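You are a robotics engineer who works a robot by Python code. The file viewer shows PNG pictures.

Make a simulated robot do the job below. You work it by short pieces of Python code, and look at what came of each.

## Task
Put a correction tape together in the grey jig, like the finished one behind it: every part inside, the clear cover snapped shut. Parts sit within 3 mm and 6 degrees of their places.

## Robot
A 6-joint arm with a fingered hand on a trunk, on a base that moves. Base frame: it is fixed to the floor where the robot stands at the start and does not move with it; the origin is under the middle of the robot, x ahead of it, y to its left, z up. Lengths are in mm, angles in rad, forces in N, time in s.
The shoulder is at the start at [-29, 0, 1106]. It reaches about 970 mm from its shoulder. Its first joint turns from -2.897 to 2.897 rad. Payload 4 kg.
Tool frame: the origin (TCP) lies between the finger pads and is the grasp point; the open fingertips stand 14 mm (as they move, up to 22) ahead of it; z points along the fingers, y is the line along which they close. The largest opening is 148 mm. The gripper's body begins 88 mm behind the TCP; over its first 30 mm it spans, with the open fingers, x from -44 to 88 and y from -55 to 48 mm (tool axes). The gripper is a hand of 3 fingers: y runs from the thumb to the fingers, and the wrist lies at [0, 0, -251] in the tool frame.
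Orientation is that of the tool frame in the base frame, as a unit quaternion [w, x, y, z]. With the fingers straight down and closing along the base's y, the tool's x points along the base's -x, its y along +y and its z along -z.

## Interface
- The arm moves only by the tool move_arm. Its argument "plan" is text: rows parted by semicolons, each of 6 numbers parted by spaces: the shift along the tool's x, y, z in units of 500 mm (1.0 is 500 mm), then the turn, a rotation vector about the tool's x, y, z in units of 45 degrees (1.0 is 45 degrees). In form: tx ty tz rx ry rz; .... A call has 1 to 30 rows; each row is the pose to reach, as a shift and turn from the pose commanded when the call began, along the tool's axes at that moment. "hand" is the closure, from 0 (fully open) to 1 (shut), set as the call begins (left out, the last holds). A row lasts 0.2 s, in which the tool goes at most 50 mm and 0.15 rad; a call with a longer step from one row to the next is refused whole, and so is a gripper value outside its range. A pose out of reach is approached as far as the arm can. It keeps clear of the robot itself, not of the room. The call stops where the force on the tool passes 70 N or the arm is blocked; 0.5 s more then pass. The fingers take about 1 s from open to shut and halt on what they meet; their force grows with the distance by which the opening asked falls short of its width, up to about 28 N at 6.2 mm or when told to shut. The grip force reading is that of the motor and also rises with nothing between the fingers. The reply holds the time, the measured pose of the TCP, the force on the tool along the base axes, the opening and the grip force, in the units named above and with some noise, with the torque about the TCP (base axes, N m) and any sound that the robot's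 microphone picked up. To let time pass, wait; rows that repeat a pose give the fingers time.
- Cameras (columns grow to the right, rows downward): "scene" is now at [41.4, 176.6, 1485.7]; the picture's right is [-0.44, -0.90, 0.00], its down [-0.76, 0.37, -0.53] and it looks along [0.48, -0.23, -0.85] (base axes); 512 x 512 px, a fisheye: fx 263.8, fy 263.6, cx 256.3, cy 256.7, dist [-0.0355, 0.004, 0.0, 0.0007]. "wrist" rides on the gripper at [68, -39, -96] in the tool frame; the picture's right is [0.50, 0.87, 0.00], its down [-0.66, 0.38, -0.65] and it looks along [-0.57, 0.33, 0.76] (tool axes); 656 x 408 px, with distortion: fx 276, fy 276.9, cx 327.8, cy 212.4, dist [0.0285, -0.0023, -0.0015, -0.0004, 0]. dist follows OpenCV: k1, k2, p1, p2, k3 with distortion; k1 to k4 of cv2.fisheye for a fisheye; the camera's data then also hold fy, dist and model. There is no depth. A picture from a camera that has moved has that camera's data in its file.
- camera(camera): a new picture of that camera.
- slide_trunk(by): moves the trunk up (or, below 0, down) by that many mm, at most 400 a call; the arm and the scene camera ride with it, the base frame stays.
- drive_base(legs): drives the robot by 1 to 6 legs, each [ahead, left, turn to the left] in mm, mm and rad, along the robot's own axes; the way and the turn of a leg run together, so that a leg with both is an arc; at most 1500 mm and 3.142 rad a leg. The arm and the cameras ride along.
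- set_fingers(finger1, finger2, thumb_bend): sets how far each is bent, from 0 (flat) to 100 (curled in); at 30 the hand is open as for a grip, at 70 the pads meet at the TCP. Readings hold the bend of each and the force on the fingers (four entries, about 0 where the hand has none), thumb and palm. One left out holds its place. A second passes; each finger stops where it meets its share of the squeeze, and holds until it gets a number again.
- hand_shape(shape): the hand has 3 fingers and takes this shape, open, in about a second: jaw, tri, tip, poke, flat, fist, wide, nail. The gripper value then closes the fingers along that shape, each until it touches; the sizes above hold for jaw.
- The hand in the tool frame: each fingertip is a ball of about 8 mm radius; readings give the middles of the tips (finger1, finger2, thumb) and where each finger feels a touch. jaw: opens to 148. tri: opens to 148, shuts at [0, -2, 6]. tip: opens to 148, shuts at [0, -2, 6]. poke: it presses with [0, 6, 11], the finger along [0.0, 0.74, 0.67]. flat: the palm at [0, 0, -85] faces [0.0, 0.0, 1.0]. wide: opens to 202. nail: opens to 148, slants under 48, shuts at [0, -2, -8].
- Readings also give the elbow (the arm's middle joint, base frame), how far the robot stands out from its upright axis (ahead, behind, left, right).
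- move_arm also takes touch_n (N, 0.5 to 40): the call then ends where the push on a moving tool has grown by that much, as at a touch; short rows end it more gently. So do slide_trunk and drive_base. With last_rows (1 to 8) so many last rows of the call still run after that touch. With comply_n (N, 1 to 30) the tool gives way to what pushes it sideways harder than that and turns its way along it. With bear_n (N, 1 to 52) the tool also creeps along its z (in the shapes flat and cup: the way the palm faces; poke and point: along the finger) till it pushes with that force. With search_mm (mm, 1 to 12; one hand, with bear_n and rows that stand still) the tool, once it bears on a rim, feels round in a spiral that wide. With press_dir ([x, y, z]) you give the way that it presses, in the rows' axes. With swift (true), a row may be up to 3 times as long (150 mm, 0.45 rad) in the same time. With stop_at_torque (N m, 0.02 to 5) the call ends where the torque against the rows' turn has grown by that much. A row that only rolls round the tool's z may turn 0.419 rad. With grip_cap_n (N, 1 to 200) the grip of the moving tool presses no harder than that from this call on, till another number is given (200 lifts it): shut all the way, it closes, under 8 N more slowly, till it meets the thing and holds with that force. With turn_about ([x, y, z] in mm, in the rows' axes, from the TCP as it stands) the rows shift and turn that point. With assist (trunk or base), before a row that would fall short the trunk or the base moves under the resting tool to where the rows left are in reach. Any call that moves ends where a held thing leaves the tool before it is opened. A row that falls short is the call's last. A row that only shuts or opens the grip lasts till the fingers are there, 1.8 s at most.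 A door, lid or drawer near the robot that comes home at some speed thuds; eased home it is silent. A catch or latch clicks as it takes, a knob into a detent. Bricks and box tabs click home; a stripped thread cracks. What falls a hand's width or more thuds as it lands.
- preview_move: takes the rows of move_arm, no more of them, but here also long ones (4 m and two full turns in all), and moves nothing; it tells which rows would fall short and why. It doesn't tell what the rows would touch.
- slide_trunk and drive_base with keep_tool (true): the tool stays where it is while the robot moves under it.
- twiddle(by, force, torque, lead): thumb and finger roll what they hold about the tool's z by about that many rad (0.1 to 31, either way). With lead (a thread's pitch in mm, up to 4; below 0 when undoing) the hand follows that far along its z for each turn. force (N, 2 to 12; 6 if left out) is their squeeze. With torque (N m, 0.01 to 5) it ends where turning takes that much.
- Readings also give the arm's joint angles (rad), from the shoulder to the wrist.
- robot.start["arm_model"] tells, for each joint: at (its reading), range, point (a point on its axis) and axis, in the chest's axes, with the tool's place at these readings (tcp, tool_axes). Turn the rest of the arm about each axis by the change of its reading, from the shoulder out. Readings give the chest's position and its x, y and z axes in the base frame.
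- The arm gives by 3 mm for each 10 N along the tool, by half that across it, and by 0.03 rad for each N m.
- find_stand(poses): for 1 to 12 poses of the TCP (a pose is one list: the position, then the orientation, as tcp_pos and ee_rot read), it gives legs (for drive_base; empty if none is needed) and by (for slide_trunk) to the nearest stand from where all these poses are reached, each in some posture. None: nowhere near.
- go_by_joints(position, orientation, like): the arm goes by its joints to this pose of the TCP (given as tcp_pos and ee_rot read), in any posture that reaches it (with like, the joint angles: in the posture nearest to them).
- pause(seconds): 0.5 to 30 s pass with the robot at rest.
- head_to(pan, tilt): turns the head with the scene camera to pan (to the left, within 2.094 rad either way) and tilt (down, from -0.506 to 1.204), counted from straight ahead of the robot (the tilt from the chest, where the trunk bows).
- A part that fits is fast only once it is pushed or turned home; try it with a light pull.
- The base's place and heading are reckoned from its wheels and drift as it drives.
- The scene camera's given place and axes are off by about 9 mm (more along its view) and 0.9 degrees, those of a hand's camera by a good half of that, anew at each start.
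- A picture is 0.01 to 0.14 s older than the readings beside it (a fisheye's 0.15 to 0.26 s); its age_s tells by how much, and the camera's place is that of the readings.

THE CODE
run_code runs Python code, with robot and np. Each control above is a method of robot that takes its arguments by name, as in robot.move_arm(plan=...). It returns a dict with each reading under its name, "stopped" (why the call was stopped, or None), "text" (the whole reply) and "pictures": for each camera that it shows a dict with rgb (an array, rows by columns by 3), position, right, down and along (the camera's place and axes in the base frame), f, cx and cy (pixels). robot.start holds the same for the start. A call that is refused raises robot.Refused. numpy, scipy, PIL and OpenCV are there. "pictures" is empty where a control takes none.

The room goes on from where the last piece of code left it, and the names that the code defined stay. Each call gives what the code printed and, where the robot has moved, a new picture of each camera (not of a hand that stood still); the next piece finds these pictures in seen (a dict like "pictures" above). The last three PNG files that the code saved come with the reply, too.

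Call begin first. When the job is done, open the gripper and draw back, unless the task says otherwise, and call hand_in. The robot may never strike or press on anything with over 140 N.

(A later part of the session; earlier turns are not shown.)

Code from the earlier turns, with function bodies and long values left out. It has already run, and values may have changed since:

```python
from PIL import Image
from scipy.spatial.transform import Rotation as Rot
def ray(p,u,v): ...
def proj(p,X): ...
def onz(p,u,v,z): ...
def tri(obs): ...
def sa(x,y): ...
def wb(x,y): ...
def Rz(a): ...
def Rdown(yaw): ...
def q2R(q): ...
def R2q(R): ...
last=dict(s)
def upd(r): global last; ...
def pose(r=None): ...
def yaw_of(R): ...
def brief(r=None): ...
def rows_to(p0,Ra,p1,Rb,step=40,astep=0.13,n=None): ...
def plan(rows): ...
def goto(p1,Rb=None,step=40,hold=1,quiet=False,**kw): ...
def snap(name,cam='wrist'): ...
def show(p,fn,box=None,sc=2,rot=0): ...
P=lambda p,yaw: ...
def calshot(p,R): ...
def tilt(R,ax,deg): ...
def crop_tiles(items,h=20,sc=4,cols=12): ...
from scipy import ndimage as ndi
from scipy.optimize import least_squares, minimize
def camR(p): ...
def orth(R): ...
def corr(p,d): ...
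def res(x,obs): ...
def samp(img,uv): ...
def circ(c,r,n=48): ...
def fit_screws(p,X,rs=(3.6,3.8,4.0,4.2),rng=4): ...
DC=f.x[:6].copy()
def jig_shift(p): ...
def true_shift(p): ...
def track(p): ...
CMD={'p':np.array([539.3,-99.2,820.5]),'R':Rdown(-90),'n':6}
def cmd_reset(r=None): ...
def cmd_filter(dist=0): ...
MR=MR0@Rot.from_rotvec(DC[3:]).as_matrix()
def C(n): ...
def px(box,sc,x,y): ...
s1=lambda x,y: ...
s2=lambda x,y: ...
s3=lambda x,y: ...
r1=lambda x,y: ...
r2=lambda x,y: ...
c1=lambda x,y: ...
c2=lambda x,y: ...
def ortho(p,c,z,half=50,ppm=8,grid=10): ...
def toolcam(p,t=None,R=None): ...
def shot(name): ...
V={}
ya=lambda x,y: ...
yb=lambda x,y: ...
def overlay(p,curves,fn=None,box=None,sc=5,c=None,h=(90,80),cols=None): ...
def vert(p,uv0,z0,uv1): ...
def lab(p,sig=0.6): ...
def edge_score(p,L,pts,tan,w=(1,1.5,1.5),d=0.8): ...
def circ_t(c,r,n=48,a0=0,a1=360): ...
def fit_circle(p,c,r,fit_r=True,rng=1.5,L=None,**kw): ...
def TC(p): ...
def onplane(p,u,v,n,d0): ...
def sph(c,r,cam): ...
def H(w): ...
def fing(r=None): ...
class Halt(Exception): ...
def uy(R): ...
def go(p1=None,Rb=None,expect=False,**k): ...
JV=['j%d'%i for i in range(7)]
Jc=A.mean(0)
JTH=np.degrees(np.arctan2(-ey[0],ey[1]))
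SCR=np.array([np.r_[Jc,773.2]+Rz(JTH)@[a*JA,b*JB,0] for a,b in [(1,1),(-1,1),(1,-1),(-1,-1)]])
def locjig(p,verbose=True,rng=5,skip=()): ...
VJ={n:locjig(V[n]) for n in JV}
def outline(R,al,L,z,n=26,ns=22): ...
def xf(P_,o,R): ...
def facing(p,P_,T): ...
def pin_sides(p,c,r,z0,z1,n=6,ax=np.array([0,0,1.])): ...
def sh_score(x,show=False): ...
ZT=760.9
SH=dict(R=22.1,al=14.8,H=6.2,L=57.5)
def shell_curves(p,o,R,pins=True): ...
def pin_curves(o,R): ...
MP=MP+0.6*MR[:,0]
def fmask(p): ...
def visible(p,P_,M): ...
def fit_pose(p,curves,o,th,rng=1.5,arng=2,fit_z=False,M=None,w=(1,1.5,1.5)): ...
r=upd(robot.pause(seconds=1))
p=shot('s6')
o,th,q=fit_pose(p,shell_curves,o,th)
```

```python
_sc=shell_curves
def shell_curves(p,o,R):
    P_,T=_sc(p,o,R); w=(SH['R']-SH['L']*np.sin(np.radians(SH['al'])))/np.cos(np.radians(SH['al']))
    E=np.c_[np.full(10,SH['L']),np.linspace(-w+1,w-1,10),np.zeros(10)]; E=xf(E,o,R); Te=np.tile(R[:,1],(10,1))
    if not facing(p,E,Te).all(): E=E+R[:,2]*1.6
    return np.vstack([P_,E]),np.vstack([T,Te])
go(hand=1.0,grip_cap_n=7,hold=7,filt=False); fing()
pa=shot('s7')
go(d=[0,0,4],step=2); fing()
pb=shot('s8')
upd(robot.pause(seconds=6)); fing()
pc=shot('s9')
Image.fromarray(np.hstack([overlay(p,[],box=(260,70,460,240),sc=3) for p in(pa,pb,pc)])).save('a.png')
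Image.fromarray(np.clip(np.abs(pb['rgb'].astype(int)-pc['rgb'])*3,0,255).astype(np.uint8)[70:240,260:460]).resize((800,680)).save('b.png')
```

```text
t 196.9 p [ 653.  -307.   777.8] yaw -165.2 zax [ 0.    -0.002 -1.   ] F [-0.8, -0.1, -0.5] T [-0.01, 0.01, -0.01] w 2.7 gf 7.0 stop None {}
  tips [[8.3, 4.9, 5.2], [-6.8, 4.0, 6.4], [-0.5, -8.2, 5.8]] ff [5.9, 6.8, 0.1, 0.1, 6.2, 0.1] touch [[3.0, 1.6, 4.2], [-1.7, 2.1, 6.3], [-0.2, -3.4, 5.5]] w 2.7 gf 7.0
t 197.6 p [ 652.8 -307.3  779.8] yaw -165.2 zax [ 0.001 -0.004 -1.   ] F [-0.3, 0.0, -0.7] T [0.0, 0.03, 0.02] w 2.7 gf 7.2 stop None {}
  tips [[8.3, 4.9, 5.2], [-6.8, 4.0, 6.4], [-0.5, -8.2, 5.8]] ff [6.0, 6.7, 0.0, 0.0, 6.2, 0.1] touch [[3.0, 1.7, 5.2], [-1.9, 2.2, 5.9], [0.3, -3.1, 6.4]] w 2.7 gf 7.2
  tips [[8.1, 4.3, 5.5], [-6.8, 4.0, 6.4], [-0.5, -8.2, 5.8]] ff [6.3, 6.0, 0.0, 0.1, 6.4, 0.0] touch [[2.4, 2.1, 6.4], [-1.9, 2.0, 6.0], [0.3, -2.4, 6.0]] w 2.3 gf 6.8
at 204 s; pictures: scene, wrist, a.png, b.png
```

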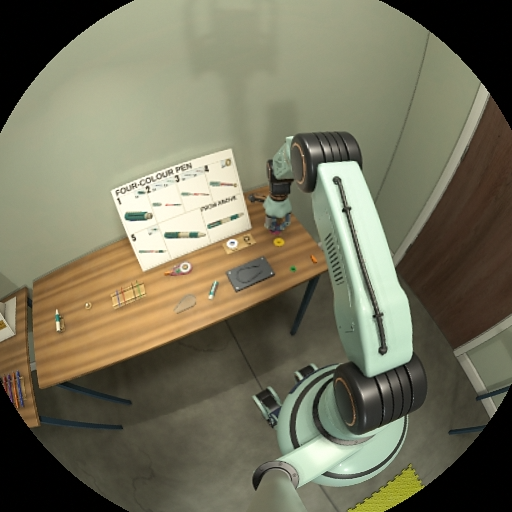

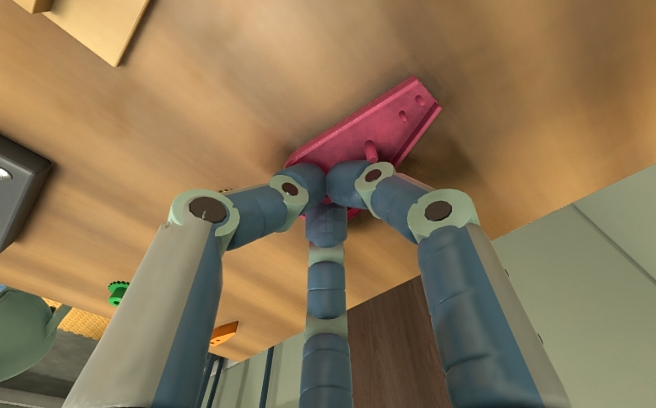

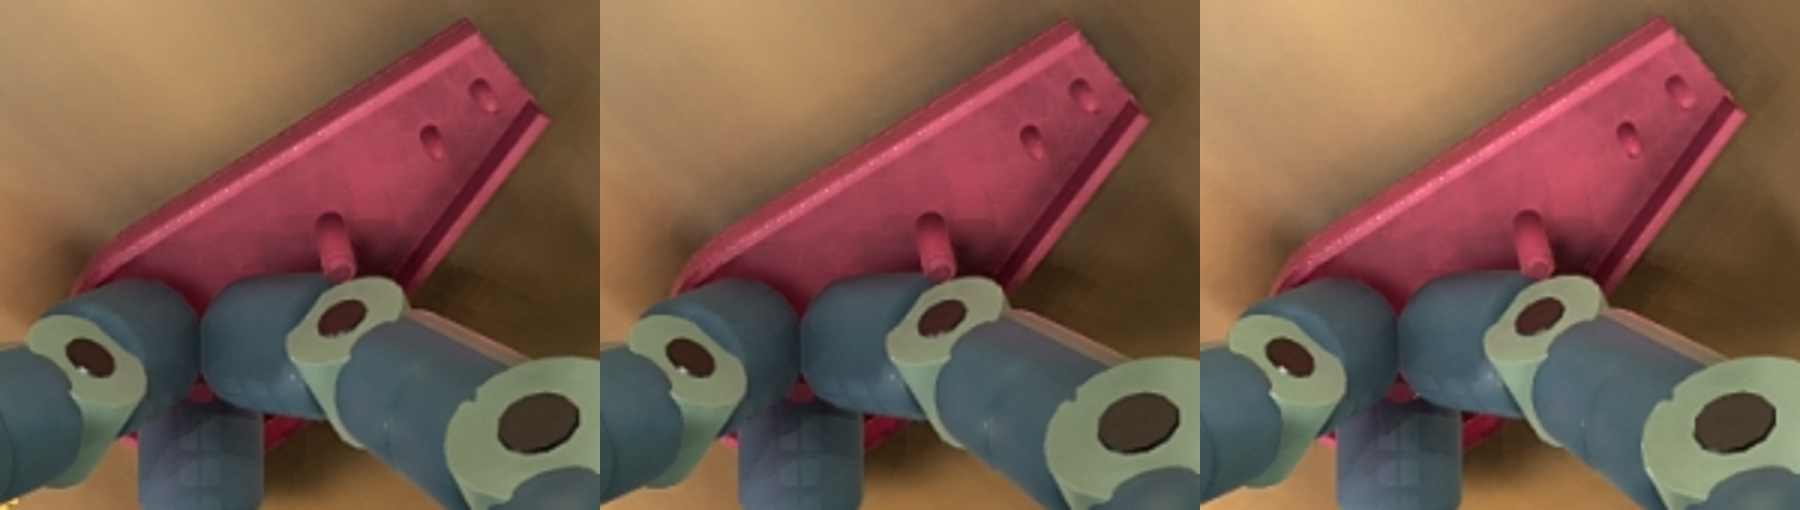

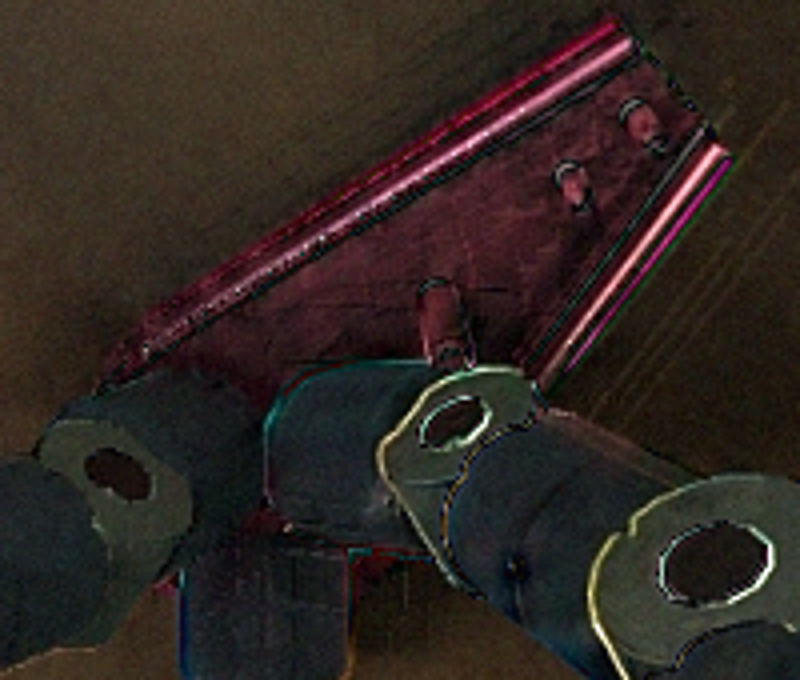

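```python
JB0=np.r_[Jc,0]+Rz(JTH)@[0,20,0]; JH=JTH-90; ZJ=772.9
print(JB0,JH)
go(d=[0,0,22],step=6,hold=0,quiet=True)
go([JB0[0],JB0[1],803],-165+(JH-0.7),n=22); fing()
p=locjig(shot('s10'))
o,th,q=fit_pose(p,shell_curves,CMD['p']-[0,0,16.7],JH,fit_z=False); print(o,th,q,CMD['p'])
nest=[xf(outline(22.6,14.6,58,0)[0],[JB0[0],JB0[1],ZJ+2.5],Rz(JH))]
overlay(p,[shell_curves(p,o,Rz(th))[0]]+pin_curves(o,Rz(th))+nest,'a.png',box=(240,40,480,260),sc=4)
```

```text
[ 531.17 -117.56    0.  ] -91.5294273996925
t 209.7 p [ 530.  -116.5  802.5] yaw 102.9 zax [ 0.004 -0.001 -1.   ] F [0.7, 0.1, 0.4] T [0.02, 0.02, 0.02] w 3.1 gf 7.3 stop None {}
  tips [[8.1, 4.3, 5.5], [-7.2, 4.9, 4.6], [-0.4, -8.3, 4.2]] ff [7.3, 6.0, 0.0, 0.0, 7.0, 0.0] touch [[3.2, 1.4, 5.7], [-1.4, 2.3, 5.2], [0.2, -2.8, 6.5]] w 3.1 gf 7.3
  jig fix [-0.05  0.68  0.06] [ 0.001 -0.     0.001] [(0, [0.0, 0.1]), (1, [5.6, -4.7]), (3, [-0.0, -0.1])]
[ 532.511 -117.46   786.175] -89.54562865878968 3.4212521983849387 [ 530.878 -117.295  802.875]
a.png box (240, 40, 480, 260) sc 4
at 210 s; pictures: scene, wrist, a.png
```

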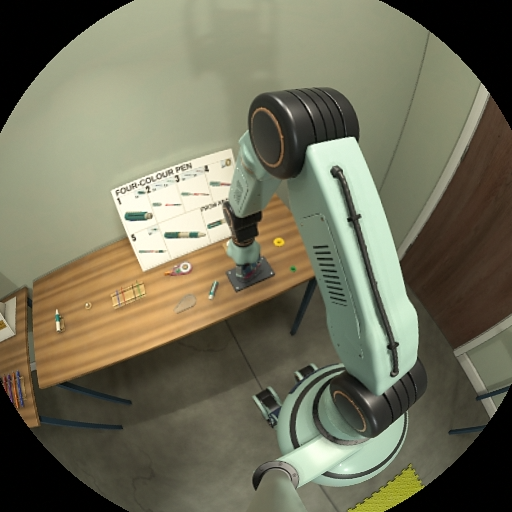

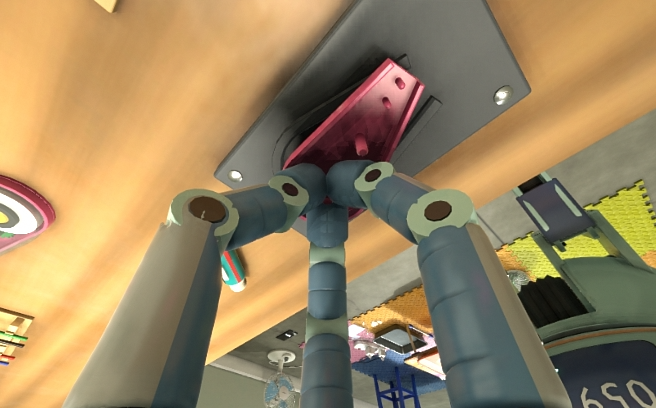

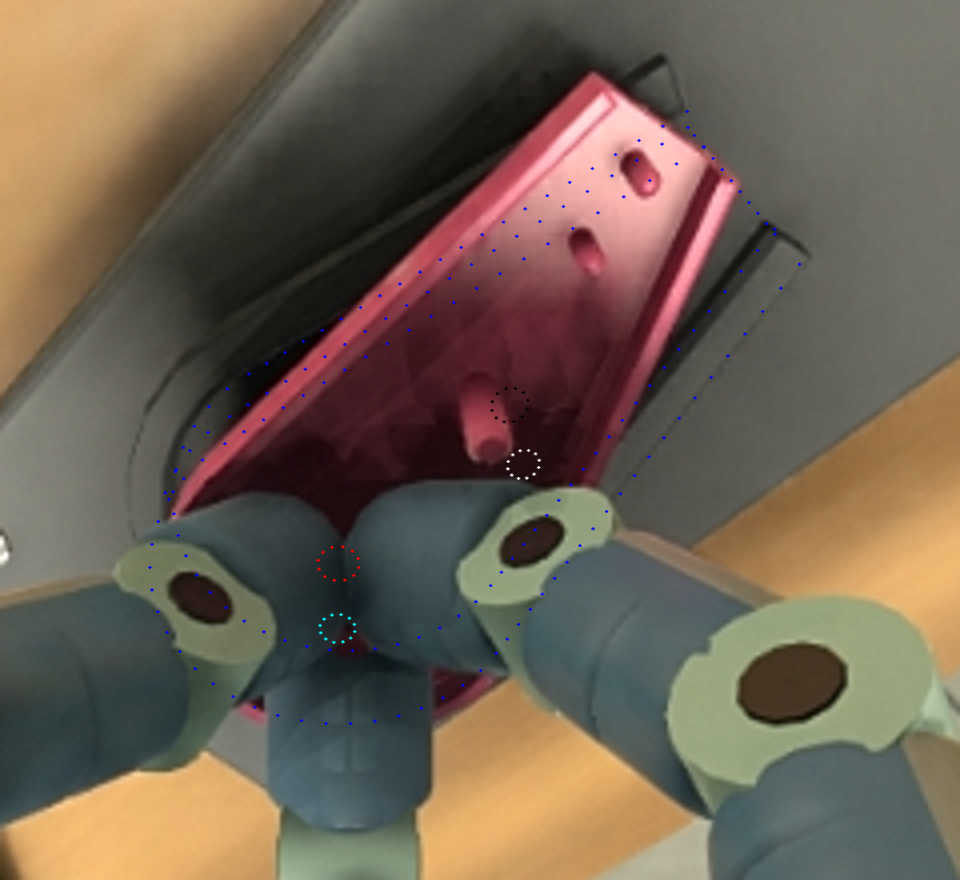

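```python
p=V['s3']; o3,th3,q=fit_pose(p,shell_curves,[653.5,-306.2,ZT],1.2); print(o3,th3)
bx=(231,60)
for nm,a,b in [('big',(471,497),(471,562)),('mid',(662,319),(678,380)),('p1',(803,185),(812,207)),('p2',(875,118),(884,140))]:
    b_,zt,e=vert(p,px(bx,5,*a),ZT+1.6,px(bx,5,*b)); print(nm,(b_-o3)@Rz(th3),zt-ZT)
for a,z in [((856,14),0),((868,38),6.2),((971,162),6.2)]: print((onz(p,*px(bx,5,*a),ZT+z)-o3)@Rz(th3))
def fit6(p,curves,o,R,M=None,prior=(3,3,1.0,.1,.1,.3),w=(1,1.5,1.5),pw=0.02,it=2):
    L=lab(p); M=fmask(p) if M is None else M; o=np.array(o,float); o0=o.copy(); R0_=R.copy(); x=np.zeros(6); sc_=np.array([1,1,1,.02,.02,.02])
    P_,T=curves(p,o,R); m=visible(p,P_,M); P0=(P_[m]-o)@R; T0=T[m]@R
    def get(x): x=x*sc_; return o0+x[:3],Rot.from_rotvec(x[3:]).as_matrix()@R0_
    def sc(x):
        o,R=get(x); return -edge_score(p,L,xf(P0,o,R),T0@R.T,w=w)+pw*np.sum((x*sc_/np.array(prior))**2)
    for k in range(it):
        s_=minimize(sc,x,method='Nelder-Mead',options=dict(initial_simplex=np.vstack([x,x+.5*np.eye(6)]),xatol=.01,fatol=1e-4,maxfev=1500)); x=s_.x
    return (*get(x),-s_.fun)
def rp(R): 
    return 'yaw %.1f'%np.degrees(np.arctan2(R[1,0],R[0,0]))+' up '+str(np.round(R[:,2],3))
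p=locjig(V['s10'],skip=(1,))
o,th,q=fit_pose(p,shell_curves,CMD['p']-[0,0,16.7],JH+12,arng=5); print(o,th,q)
o,R,q=fit6(p,shell_curves,o,Rz(th)); print(o,rp(R),q,CMD['p'])
overlay(p,[shell_curves(p,o,R)[0]]+pin_curves(o,R)+nest,'a.png',box=(240,40,480,260),sc=4)
```

```text
[ 652.698 -305.062  760.9  ] 1.191948455708638
big [ 0.456 -0.047  1.6  ] 14.582167164853217
mid [28.214 -0.163  1.6  ] 15.176648524435564
p1 [45.825 -0.081  1.6  ] 7.129760619833178
p2 [53.892 -0.153  1.6  ] 7.010337607843894
[57.715  7.449  0.   ]
[57.316  7.304  6.2  ]
[57.709 -7.617  6.2  ]
  jig fix [-0.05  0.68  0.06] [ 0.001 -0.     0.001] [(0, [0.0, 0.1]), (3, [-0.0, -0.1])]
[ 530.637 -117.235  786.175] -77.40620483457408 7.074495370444418
[ 530.926 -117.566  786.38 ] yaw -76.4 up [-0.028  0.048  0.998] 7.37677527968433 [ 530.878 -117.295  802.875]
a.png box (240, 40, 480, 260) sc 4
at 210 s; pictures: a.png
```

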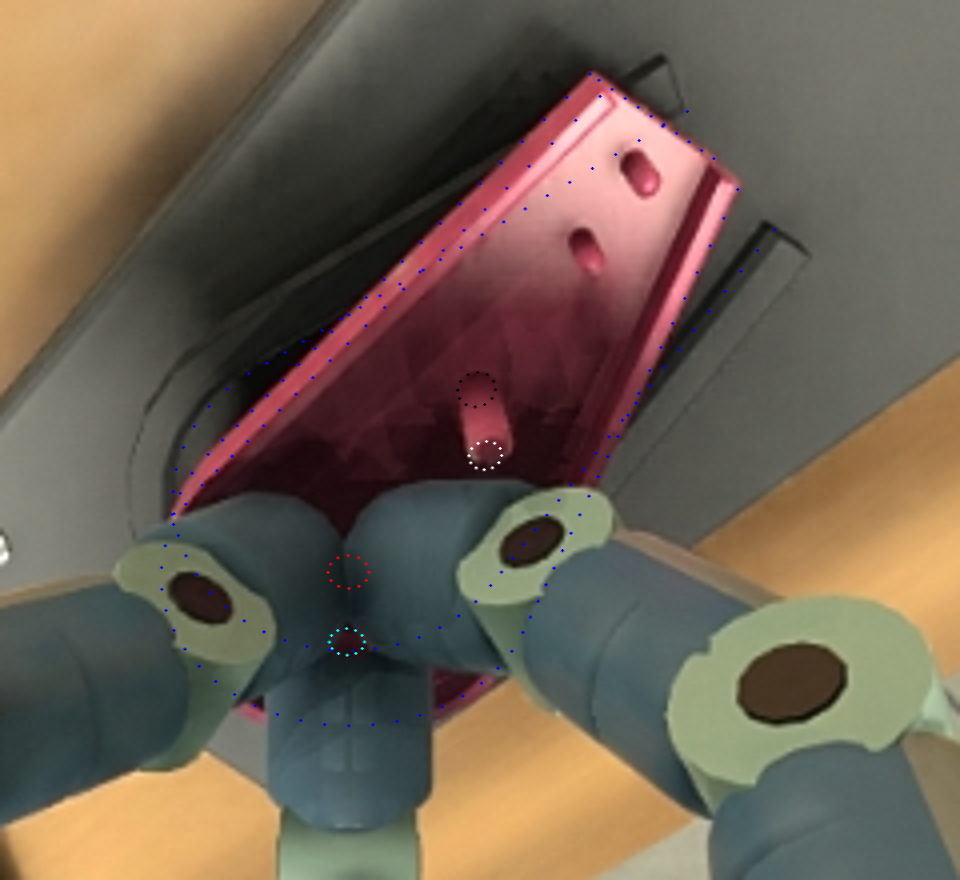

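```python
print([l for l in last['text'].split('\n') if 'allow' in l])
pc,Rc=CMD['p'].copy(),CMD['R'].copy()
r=upd(robot.drive_base(legs=[[0,0,-0.3]],keep_tool=True)); brief(); fing()
print([l for l in last['text'].split('\n') if 'allow' in l],r['robot x, y, heading'])
CMD.update(p=pose()[0],R=pose()[1],n=1)
go(None,-272,n=6); fing()
p=shot('s11'); print(CMD)
overlay(p,nest+[circ(x,3.7,12) for x in SCR],'a.png',box=(180,0,580,260),sc=3)
```

```text
["joints allow a turn about the tool's z of: [0.0, -5.934]"]
t 212.6 p [ 531.3 -112.4  803.7] yaw 103.2 zax [ 0.    -0.003 -1.   ] F [0.2, 0.8, -0.8] T [0.0, -0.03, -0.03] w 2.5 gf 7.0 stop None {}
  tips [[6.7, 3.6, 5.9], [-6.7, 4.3, 5.6], [-0.4, -8.3, 4.2]] ff [6.3, 6.4, 0.1, 0.1, 6.9, 0.1] touch [[2.6, 1.0, 4.2], [-1.6, 0.0, 6.1], [0.4, -3.3, 6.6]] w 2.5 gf 7.0
[] [92.5, -113.4, -0.289]
t 213.6 p [ 530.  -113.9  801.7] yaw 96.2 zax [ 0.003  0.03  -1.   ] F [0.1, -0.5, 0.5] T [-0.03, 0.02, 0.01] w 2.5 gf 7.1 stop None {}
  >> ['out of reach, approached as far as the arm can: row 4 (row 4: joint 6 at its end (1 is at the shoulder); short by 3.0 mm and 0.07 rad)']
Traceback (most recent call last):
  File "code39", line 7, in <module>
    go(None,-272,n=6); fing()
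    ~~^^^^^^^^^^^^^^^
  File "code29", line 11, in go
    if 'out of reach' in r['text']: cmd_reset(); raise Halt('reach')
                                                 ^^^^^^^^^^^^^^^^^^^
Halt: reach
at 214 s; pictures: scene, wrist
```

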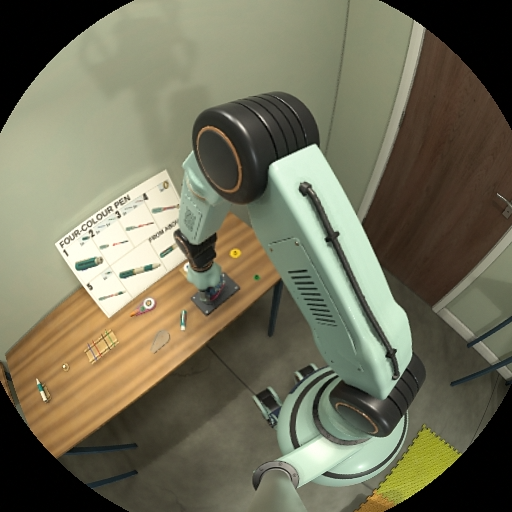

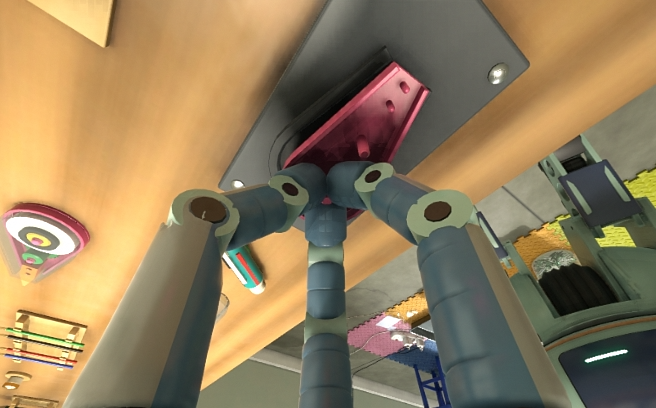

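```python
go([531,-116,804],-258,n=3,filt=False)
r=upd(robot.drive_base(legs=[[0,0,0.289],[0,150,0]],keep_tool=True)); brief(); fing()
print(r['robot x, y, heading'],r['joint angles'])
CMD.update(p=pose()[0],R=pose()[1],n=1)
go(None,-266,n=4); fing()
print([l for l in last['text'].split('\n') if 'allow' in l])
p=shot('s11'); print(CMD)
overlay(p,nest+[circ(x,3.7,12) for x in SCR],'a.png',box=(180,0,580,260),sc=3)
```

```text
t 214.4 p [ 531.9 -115.6  804.7] yaw 102.1 zax [ 0.002 -0.004 -1.   ] F [0.5, -1.4, 0.3] T [0.0, -0.02, 0.01] w 1.8 gf 6.8 stop None {}
t 220.5 p [ 531.4 -121.7  805.4] yaw 101.6 zax [ 0.002 -0.001 -1.   ] F [-0.5, 0.5, 0.1] T [-0.01, -0.02, -0.04] w 1.7 gf 7.3 stop None {}
  tips [[6.7, 3.6, 5.9], [-7.3, 3.7, 6.4], [-0.4, -7.6, 5.7]] ff [6.3, 6.3, 0.0, 0.1, 6.5, 0.0] touch [[3.1, 0.7, 4.3], [-3.0, 2.5, 6.7], [0.2, -2.7, 5.9]] w 1.7 gf 7.3
[96.4, 39.9, -0.006] [0.325, 0.651, 0.0, 1.855, 0.101, 0.494, 2.525]
t 221.7 p [ 531.5 -122.2  805.3] yaw 94.1 zax [ 0.001  0.001 -1.   ] F [0.2, 0.1, 0.4] T [-0.01, -0.01, 0.02] w 1.7 gf 6.7 stop None {}
  tips [[6.7, 3.6, 5.9], [-7.3, 3.7, 6.4], [-0.4, -7.6, 5.7]] ff [6.2, 6.3, 0.0, 0.0, 6.5, 0.1] touch [[2.9, 0.6, 4.8], [-3.7, 1.9, 6.2], [-0.1, -2.9, 5.9]] w 1.7 gf 6.7
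["joints allow a turn about the tool's z of: [0.349, -5.585]"]
{'p': array([ 531.45, -121.95,  805.35]), 'R': array([[ 0.071, -0.997,  0.001],
       [-0.997, -0.071,  0.001],
       [-0.001, -0.001, -1.   ]]), 'n': 2}
a.png box (180, 0, 580, 260) sc 3
at 222 s; pictures: scene, wrist, a.png
```

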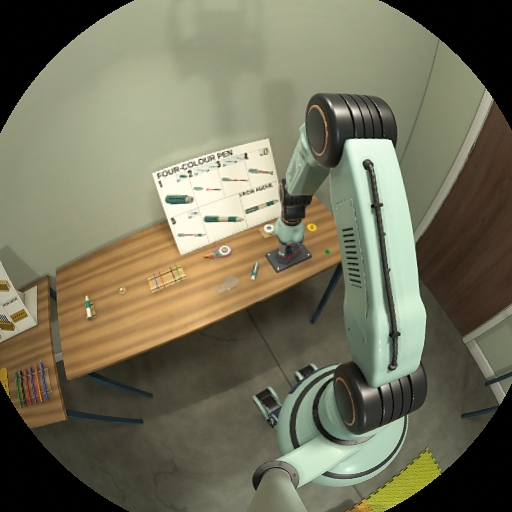

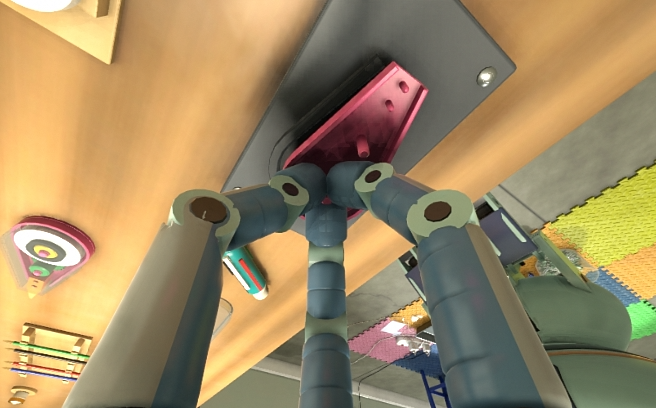

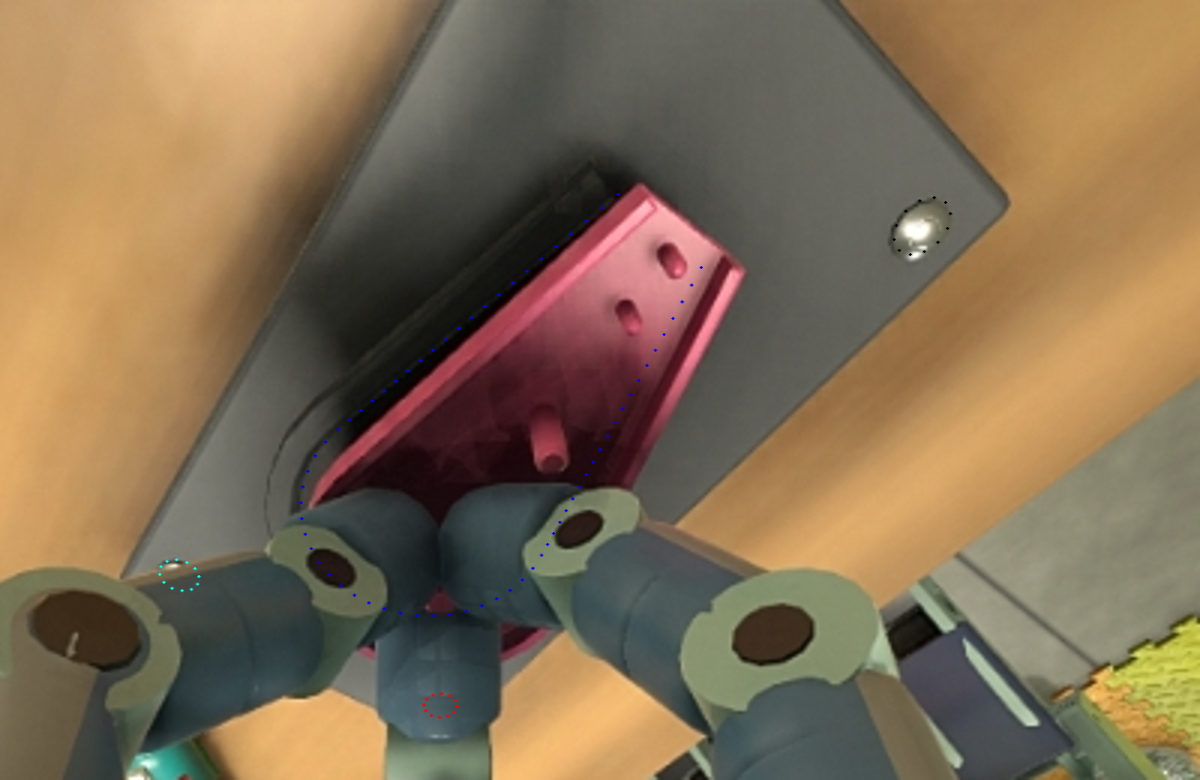

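```python
def edge_meas(p,L,P_,T,rng=3,w=(1,1.5,1.5),minq=6):
    uv=proj(p,P_); t=proj(p,P_+0.1*T)-uv; t/=np.linalg.norm(t,axis=1)[:,None]+1e-9; nr=np.c_[-t[:,1],t[:,0]]
    ds=np.arange(-rng,rng+.01,.1); G=np.zeros((len(uv),len(ds)))
    for s_ in (-1,0,1):
        c=uv[:,None]+ds[None,:,None]*nr[:,None]+s_*t[:,None]; a=(c+.6*nr[:,None]).reshape(-1,2); b=(c-.6*nr[:,None]).reshape(-1,2)
        G+=np.sqrt(sum((wi*(samp(ch,a)-samp(ch,b)))**2 for wi,ch in zip(w,L))).reshape(len(uv),-1)/3
    k=G.argmax(1); ok=(G.max(1)>minq)&(k>0)&(k<len(ds)-1)
    return uv+ds[k][:,None]*nr,nr,ok
PL=dict(a=37.8,b=66.5,zt=772.2,zb=761.2)
def plate_curves(p,PL=PL):
    Ps=[];Ts=[]; R=Rz(JTH); o=np.r_[Jc,0]
    for nrm,half,ext,n in [((1,0),PL['a'],PL['b'],14),((-1,0),PL['a'],PL['b'],14),((0,1),PL['b'],PL['a'],9),((0,-1),PL['b'],PL['a'],9)]:
        N=R@np.r_[nrm,0]; T=np.cross([0,0,1],N); c=o+N*half
        z=PL['zb'] if N@(p['position']-c)>0 else PL['zt']
        Ps.append(c+np.outer(np.linspace(-ext+5,ext-5,n),T)+[0,0,z]); Ts.append(np.tile(T,(n,1)))
    return np.vstack(Ps),np.vstack(Ts)
WA=(0.15,1.5,1.5)
for rep in range(2):
    data=[]
    for n,p in VJ.items():
        P_,T=plate_curves(p); uv,nr,ok=edge_meas(p,lab(p),P_,T,w=WA,rng=4); ok&=visible(p,P_,fmask(p)); data.append((p,uv,nr,ok))
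    def r_(x):
        d=dict(zip(PL,x)); return np.concatenate([np.einsum('ij,ij->i',proj(p,plate_curves(p,d)[0])-uv,nr)[ok] for p,uv,nr,ok in data])
    s_=least_squares(r_,list(PL.values()),loss='soft_l1',f_scale=.5); PL.update(zip(PL,s_.x)); print(PL,np.std(s_.fun),len(s_.fun))
def locjig(p,verbose=True,rng=4,skip=(),extraM=None,free_yaw=False):
    M=fmask(p); L=lab(p)
    if extraM is not None: M=M|extraM
    def mk(x):
        q=dict(p); q['position']=p['position']+x[:3]; q['right'],q['down'],q['along']=(Rot.from_rotvec(x[3:]).as_matrix()@camR(p)).T; return q
    x=np.zeros(6)
    for rg in (rng+1,2):
        q=mk(x); o=[s for s in fit_screws(q,SCR,rs=(3.7,),rng=rg) if s[0] not in skip and visible(q,circ(SCR[s[0]],3.7,8),M).all()]
        P_,T=plate_curves(q); uv,nr,ok=edge_meas(q,L,P_,T,w=WA,rng=rg); ok&=visible(q,P_,M)
        def r_(x):
            q=mk(x); e=np.concatenate([(proj(q,SCR[j])[0]-c)/0.4 for j,c,_,_ in o]+[np.einsum('ij,ij->i',proj(q,P_)-uv,nr)[ok]/0.9])
            return np.r_[e/np.sqrt(1+(e/1.5)**2)**.9,x[:3]/[1.5,1.5,.7],x[3:]/[.002,.002,.01 if free_yaw else .003]]
        x=least_squares(r_,x,x_scale=[1,1,1,.005,.005,.005]).x
    q=mk(x); q['dx']=x; q['Rfix']=Rot.from_rotvec(x[3:]).as_matrix(); q['tcpJ']=q['position']-camR(q)@MR.T@MP
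    if verbose: print('  jig fix',np.round(x[:3],2),np.round(x[3:],4),'tcpJ',np.round(q['tcpJ'],2),[(j,np.round(proj(q,SCR[j])[0]-c,1).tolist()) for j,c,_,_ in o],ok.sum(),'%.2f'%np.median(np.abs(np.einsum('ij,ij->i',proj(q,P_)-uv,nr)[ok])))
    return q
for n in JV: locjig(V[n])
p=locjig(V['s11'],free_yaw=True)
o,th,q=fit_pose(p,shell_curves,p['tcpJ']-[0,0,16.5],JH+3,arng=5); print(o,th,q)
o,R,q=fit6(p,shell_curves,o,Rz(th)); print(o,rp(R),q,CMD['p'])
overlay(p,[shell_curves(p,o,R)[0]]+pin_curves(o,R)+nest+[plate_curves(p)[0]],'a.png',box=(200,0,540,260),sc=4)
```

```text
{'a': np.float64(39.500090364793), 'b': np.float64(69.15360265567332), 'zt': np.float64(771.4465636629579), 'zb': np.float64(761.6552253466692)} 0.26567460783958163 240
{'a': np.float64(39.58138405395441), 'b': np.float64(69.35981993315731), 'zt': np.float64(771.3030721967067), 'zb': np.float64(761.8399077953878)} 0.3767908521436841 303
  jig fix [0.59 0.71 0.17] [-0.001  0.    -0.   ] tcpJ [ 535.11 -110.78  828.99] [(0, [-0.2, -0.0]), (1, [0.6, -0.2]), (2, [0.0, -0.0]), (3, [-0.2, 0.2])] 45 0.09
  jig fix [ 0.16 -0.22  0.42] [-0.001  0.     0.   ] tcpJ [534.93 -90.28 815.54] [(0, [-0.2, -0.0]), (1, [0.4, -0.0]), (2, [0.0, 0.0]), (3, [-0.6, 0.6])] 46 0.16
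  jig fix [ 0.28 -0.61 -0.03] [-0.     0.    -0.001] tcpJ [ 534.26 -135.54  815.19] [(0, [0.8, -0.1]), (1, [-0.6, -0.2]), (2, [-0.0, 0.6]), (3, [0.4, -0.2])] 39 0.06
  jig fix [ 0.15 -0.71 -0.32] [ 0.    -0.001  0.   ] tcpJ [ 560.5  -135.3   820.12] [(0, [0.8, -0.0]), (1, [0.6, 0.2]), (2, [0.0, 0.1]), (3, [1.0, 0.0])] 40 0.17
  jig fix [-0.36  0.6  -0.4 ] [0.    0.    0.001] tcpJ [ 534.52 -134.61  829.58] [(0, [-0.2, -0.1]), (2, [0.1, -0.0]), (3, [0.1, -0.2])] 42 0.07
  jig fix [-0.53  0.68  0.01] [ 0. -0. -0.] tcpJ [ 513.76 -134.66  814.65] [(0, [-0.0, -0.2]), (1, [-0.2, -0.2]), (2, [0.2, 0.2]), (3, [0.0, -0.2])] 45 0.10
  jig fix [-0.56  0.87 -0.3 ] [-0.001  0.    -0.001] tcpJ [ 523.56 -160.03  814.55] [(0, [0.0, 0.0]), (1, [-0.4, 0.4]), (2, [0.2, 0.2]), (3, [0.4, 0.0])] 46 0.10
  jig fix [ 0.21 -0.32 -0.49] [-0.    -0.     0.004] tcpJ [ 531.68 -122.69  805.22] [(0, [-0.3, -0.4]), (3, [1.7, -0.2])] 21 0.16
[ 531.271 -122.426  788.719] -88.34942793515727 6.692827876121484
[ 531.296 -122.767  788.127] yaw -87.3 up [-0.02   0.057  0.998] 6.8957703130114005 [ 531.45 -121.95  805.35]
a.png box (200, 0, 540, 260) sc 4
at 222 s; pictures: a.png
```

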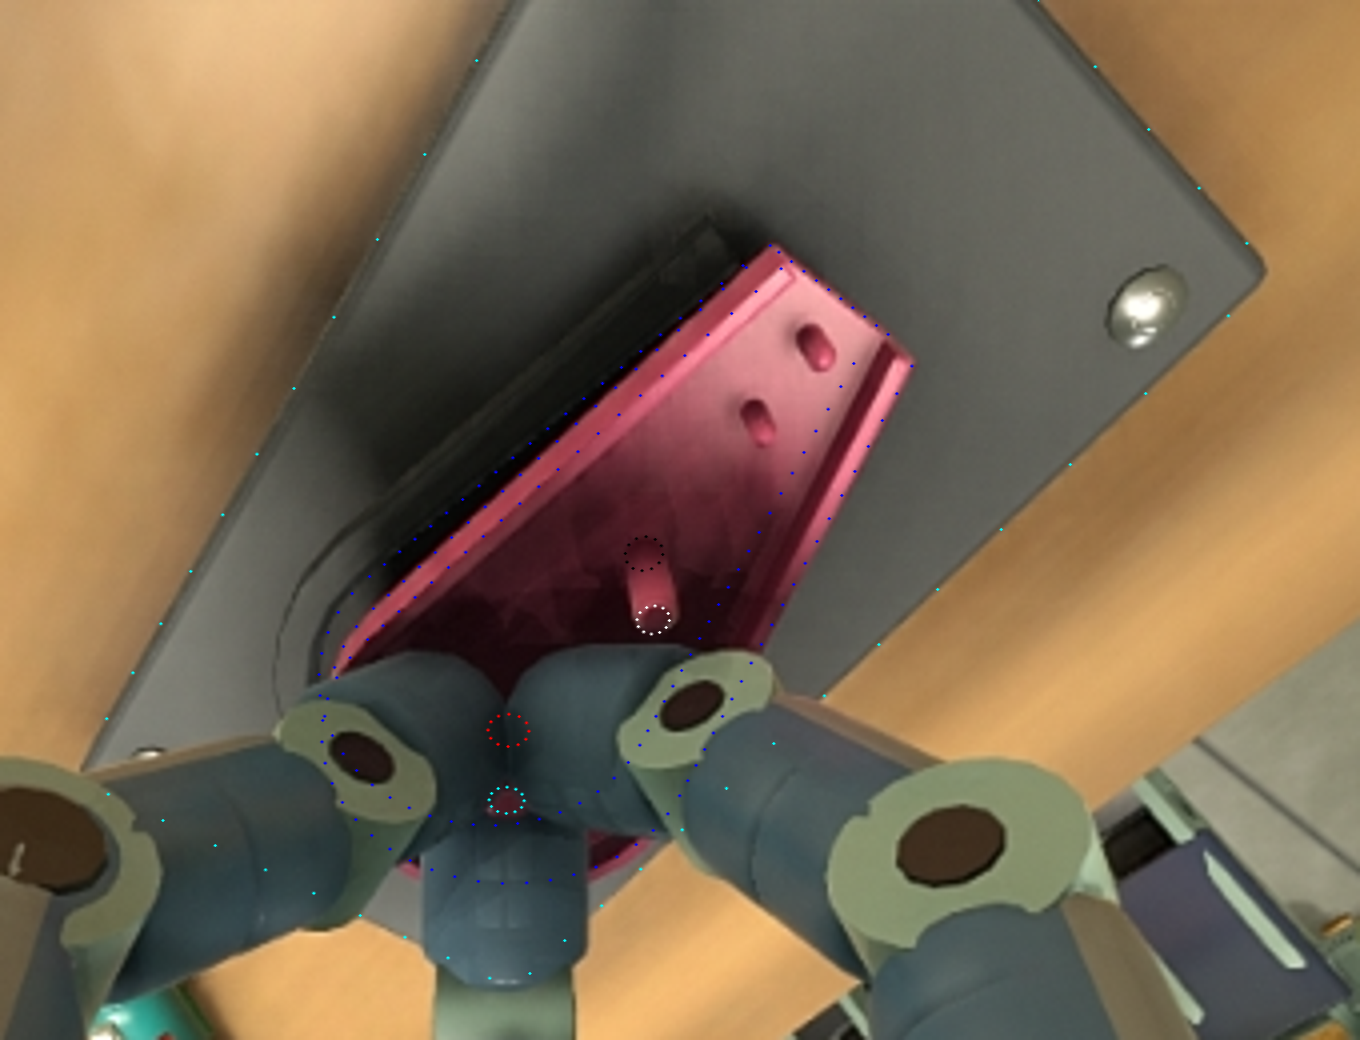

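```python
def move_part(o,R,o2,R2,**k):
    D=R2@R.T; return go(np.array(o2)+D@(CMD['p']+FIX-o)-FIX,D@CMD['R'],**k)
def level(R,th,k=1.0):
    up=R[:,2]; ax=np.cross(up,[0,0,1.]); Rl=Rot.from_rotvec(ax*k).as_matrix()@R
    return Rz(th-np.degrees(np.arctan2(Rl[1,0],Rl[0,0])))@Rl
FIX=p['tcpJ']-CMD['p']
o2=np.array([JB0[0],JB0[1],780.]); R2=level(R,JH,0.7)
move_part(o,R,o2,R2,n=4); fing()
p=locjig(shot('s12'),free_yaw=True)
o,R,q=fit6(p,shell_curves,o2,R2); print(o,rp(R),q,CMD['p'])
overlay(p,[shell_curves(p,o,R)[0]]+pin_curves(o,R)+nest,'a.png',box=(240,40,480,260),sc=4)
```

```text
t 222.8 p [ 532.3 -117.5  797.4] yaw 89.8 zax [-0.013  0.041 -0.999] F [0.8, 0.8, -0.5] T [0.02, -0.01, 0.03] w 1.7 gf 7.0 stop None {}
  tips [[6.7, 3.6, 5.9], [-7.3, 3.7, 6.4], [-0.4, -7.6, 5.7]] ff [6.3, 6.2, 0.0, 0.1, 6.5, 0.0] touch [[3.4, 1.0, 5.4], [-3.1, 2.5, 6.6], [0.1, -2.2, 5.9]] w 1.7 gf 7.0
  jig fix [ 0.   -0.08  0.01] [ 0. -0.  0.] tcpJ [ 532.06 -118.07  797.51] [(3, [1.4, -0.1])] 19 0.03
[ 531.409 -117.367  780.323] yaw -91.7 up [0.001 0.021 1.   ] 6.668837312677735 [ 531.781 -117.477  797.27 ]
a.png box (240, 40, 480, 260) sc 4
at 223 s; pictures: scene, wrist, a.png
```

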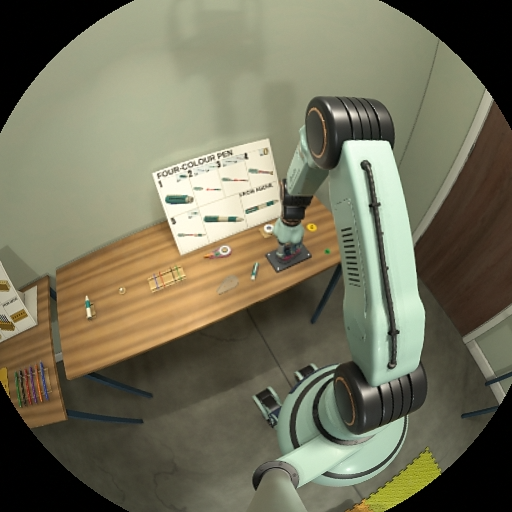

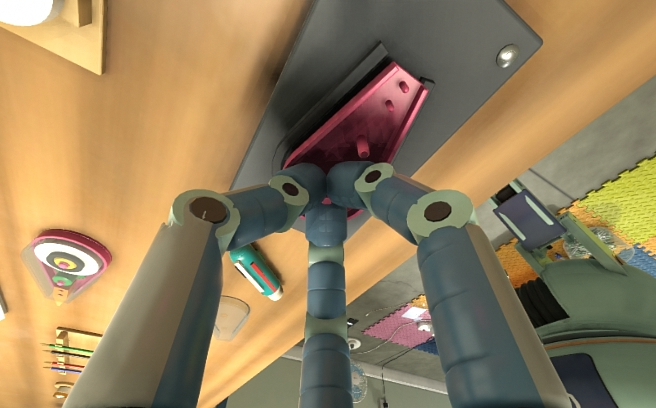

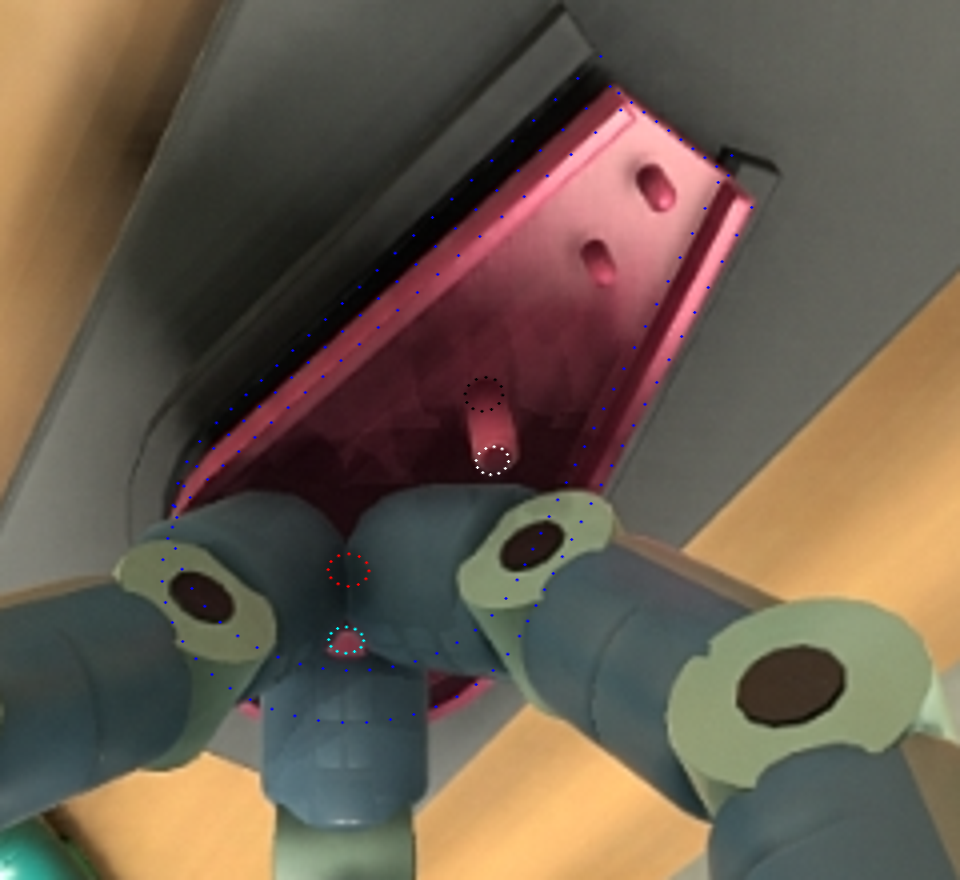

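```python
r=go(d=[-0.2,-0.2,-11],step=1,touch_n=3,hold=0,expect=True); fing()
p=locjig(shot('s13'))
o,R,q=fit6(p,shell_curves,p['tcpJ']-[0.6,-0.7,17],R); print(o,rp(R),q,CMD['p'])
overlay(p,[shell_curves(p,o,R)[0]]+pin_curves(o,R),'a.png',box=(240,40,480,260),sc=4)
```

```text
t 225.6 p [ 531.7 -116.9  788.9] yaw 89.8 zax [-0.013  0.041 -0.999] F [0.6, 0.4, 0.8] T [-0.02, -0.01, -0.02] w 1.8 gf 7.1 stop stopped in row 11: the force on the tool changed by as much as was asked; the commanded pose now lies on the row's line, as far along as the tool got {}
  >> ["stopped in row 11: the force on the tool changed by as much as was asked; the commanded pose now lies on the row's line, as far along as the tool got"]
  tips [[6.4, 4.0, 5.3], [-7.9, 3.6, 6.1], [0.2, -8.0, 5.1]] ff [7.2, 6.3, 0.0, 0.1, 7.4, 0.1] touch [[2.4, 1.3, 6.1], [-2.5, 0.9, 5.6], [0.4, -2.9, 6.9]] w 1.8 gf 7.1
  jig fix [-0.31  0.01  0.17] [-0.  0. -0.] tcpJ [ 531.74 -117.88  788.97] [(3, [2.0, 0.2])] 20 0.05
[ 530.784 -117.669  771.564] yaw -90.7 up [0.011 0.068 0.998] 5.578305730054572 [ 531.7 -116.9  788.9]
a.png box (240, 40, 480, 260) sc 4
at 226 s; pictures: scene, wrist, a.png
```

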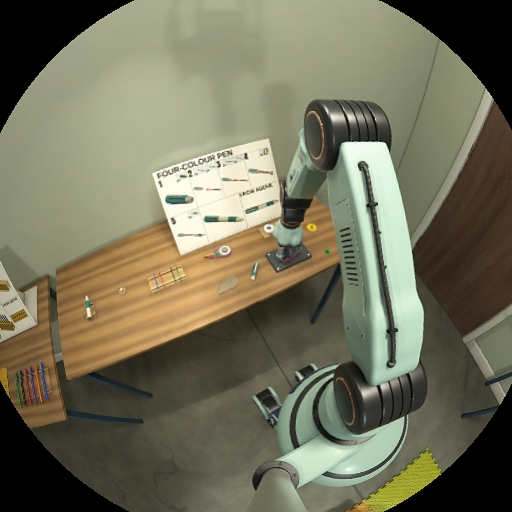

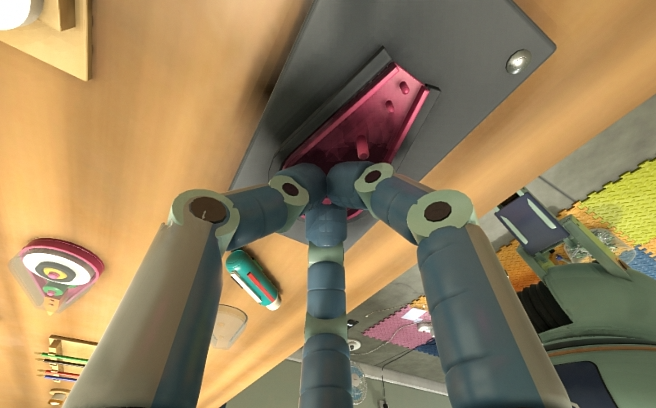

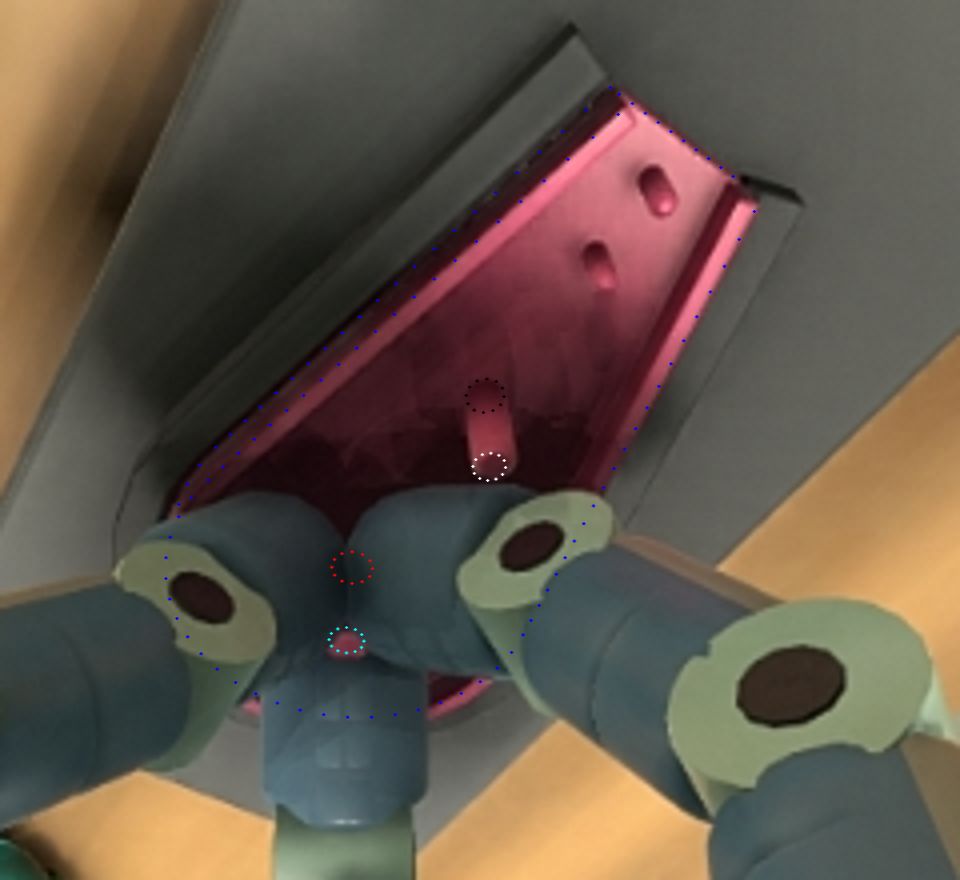

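```python
go(hand=H(9),hold=4,filt=False); fing()
go(d=[0,0,25],step=5)
VS={}
for i,(pp,yaw) in enumerate([((531,-140,815),-250),((545,-135,812),-205),((531,-120,812),-120),((520,-135,812),-30)]):
    go(pp,yaw,hand=0.3,hold=2,quiet=True); VS['sj%d'%i]=locjig(shot('sj%d'%i),free_yaw=True)
o=np.array([JB0[0],JB0[1],772.3])
Image.fromarray(np.vstack([np.hstack([overlay(VS['sj%d'%i],[shell_curves(VS['sj%d'%i],o,Rz(JH))[0]]+pin_curves(o,Rz(JH)),c=[531,-136,778],h=(95,85),sc=4) for i in ii]) for ii in((0,1),(2,3))])).save('a.png')
```

```text
t 227.2 p [ 531.7 -116.9  788.9] yaw 89.8 zax [-0.013  0.041 -0.999] F [-0.2, 0.7, 0.9] T [-0.02, -0.02, 0.02] w 8.2 gf 0.1 stop None {}
  tips [[9.6, 6.4, 4.8], [-9.8, 5.1, 5.5], [-0.9, -10.6, 5.1]] ff [0.2, 0.0, 0.1, 0.1, 0.2, 0.0] touch [None, None, [5.1, -12.1, 15.0]] w 8.2 gf 0.1
t 228.7 p [ 531.3 -116.9  812.6] yaw 89.8 zax [-0.013  0.041 -0.999] F [-0.1, 0.3, -0.7] T [0.03, 0.05, 0.0] w 10.1 gf 0.1 stop None {}
  jig fix [ 0.93 -0.19  0.58] [ 0.001 -0.    -0.004] tcpJ [ 532.01 -139.71  815.41] [(0, [-0.3, 0.0]), (1, [0.2, -0.0]), (2, [0.2, -0.1])] 33 0.12
  jig fix [ 0.58 -0.3   0.18] [0.    0.    0.003] tcpJ [ 545.36 -135.82  812.87] [(0, [0.5, -0.1]), (1, [1.0, 0.9]), (3, [-0.0, -0.1])] 28 0.13
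  jig fix [-0.23 -0.49  0.25] [-0.001  0.     0.   ] tcpJ [ 530.54 -121.14  812.42] [(0, [-0.0, -0.3]), (1, [0.5, -0.2]), (2, [0.1, -0.2]), (3, [-0.3, 0.4])] 46 0.20
  jig fix [-0.18 -0.85 -0.09] [-0.001  0.     0.001] tcpJ [ 519.13 -136.2   811.87] [(0, [-0.1, -0.0]), (2, [0.2, 0.2])] 39 0.12
at 238 s; pictures: scene, wrist, a.png
```

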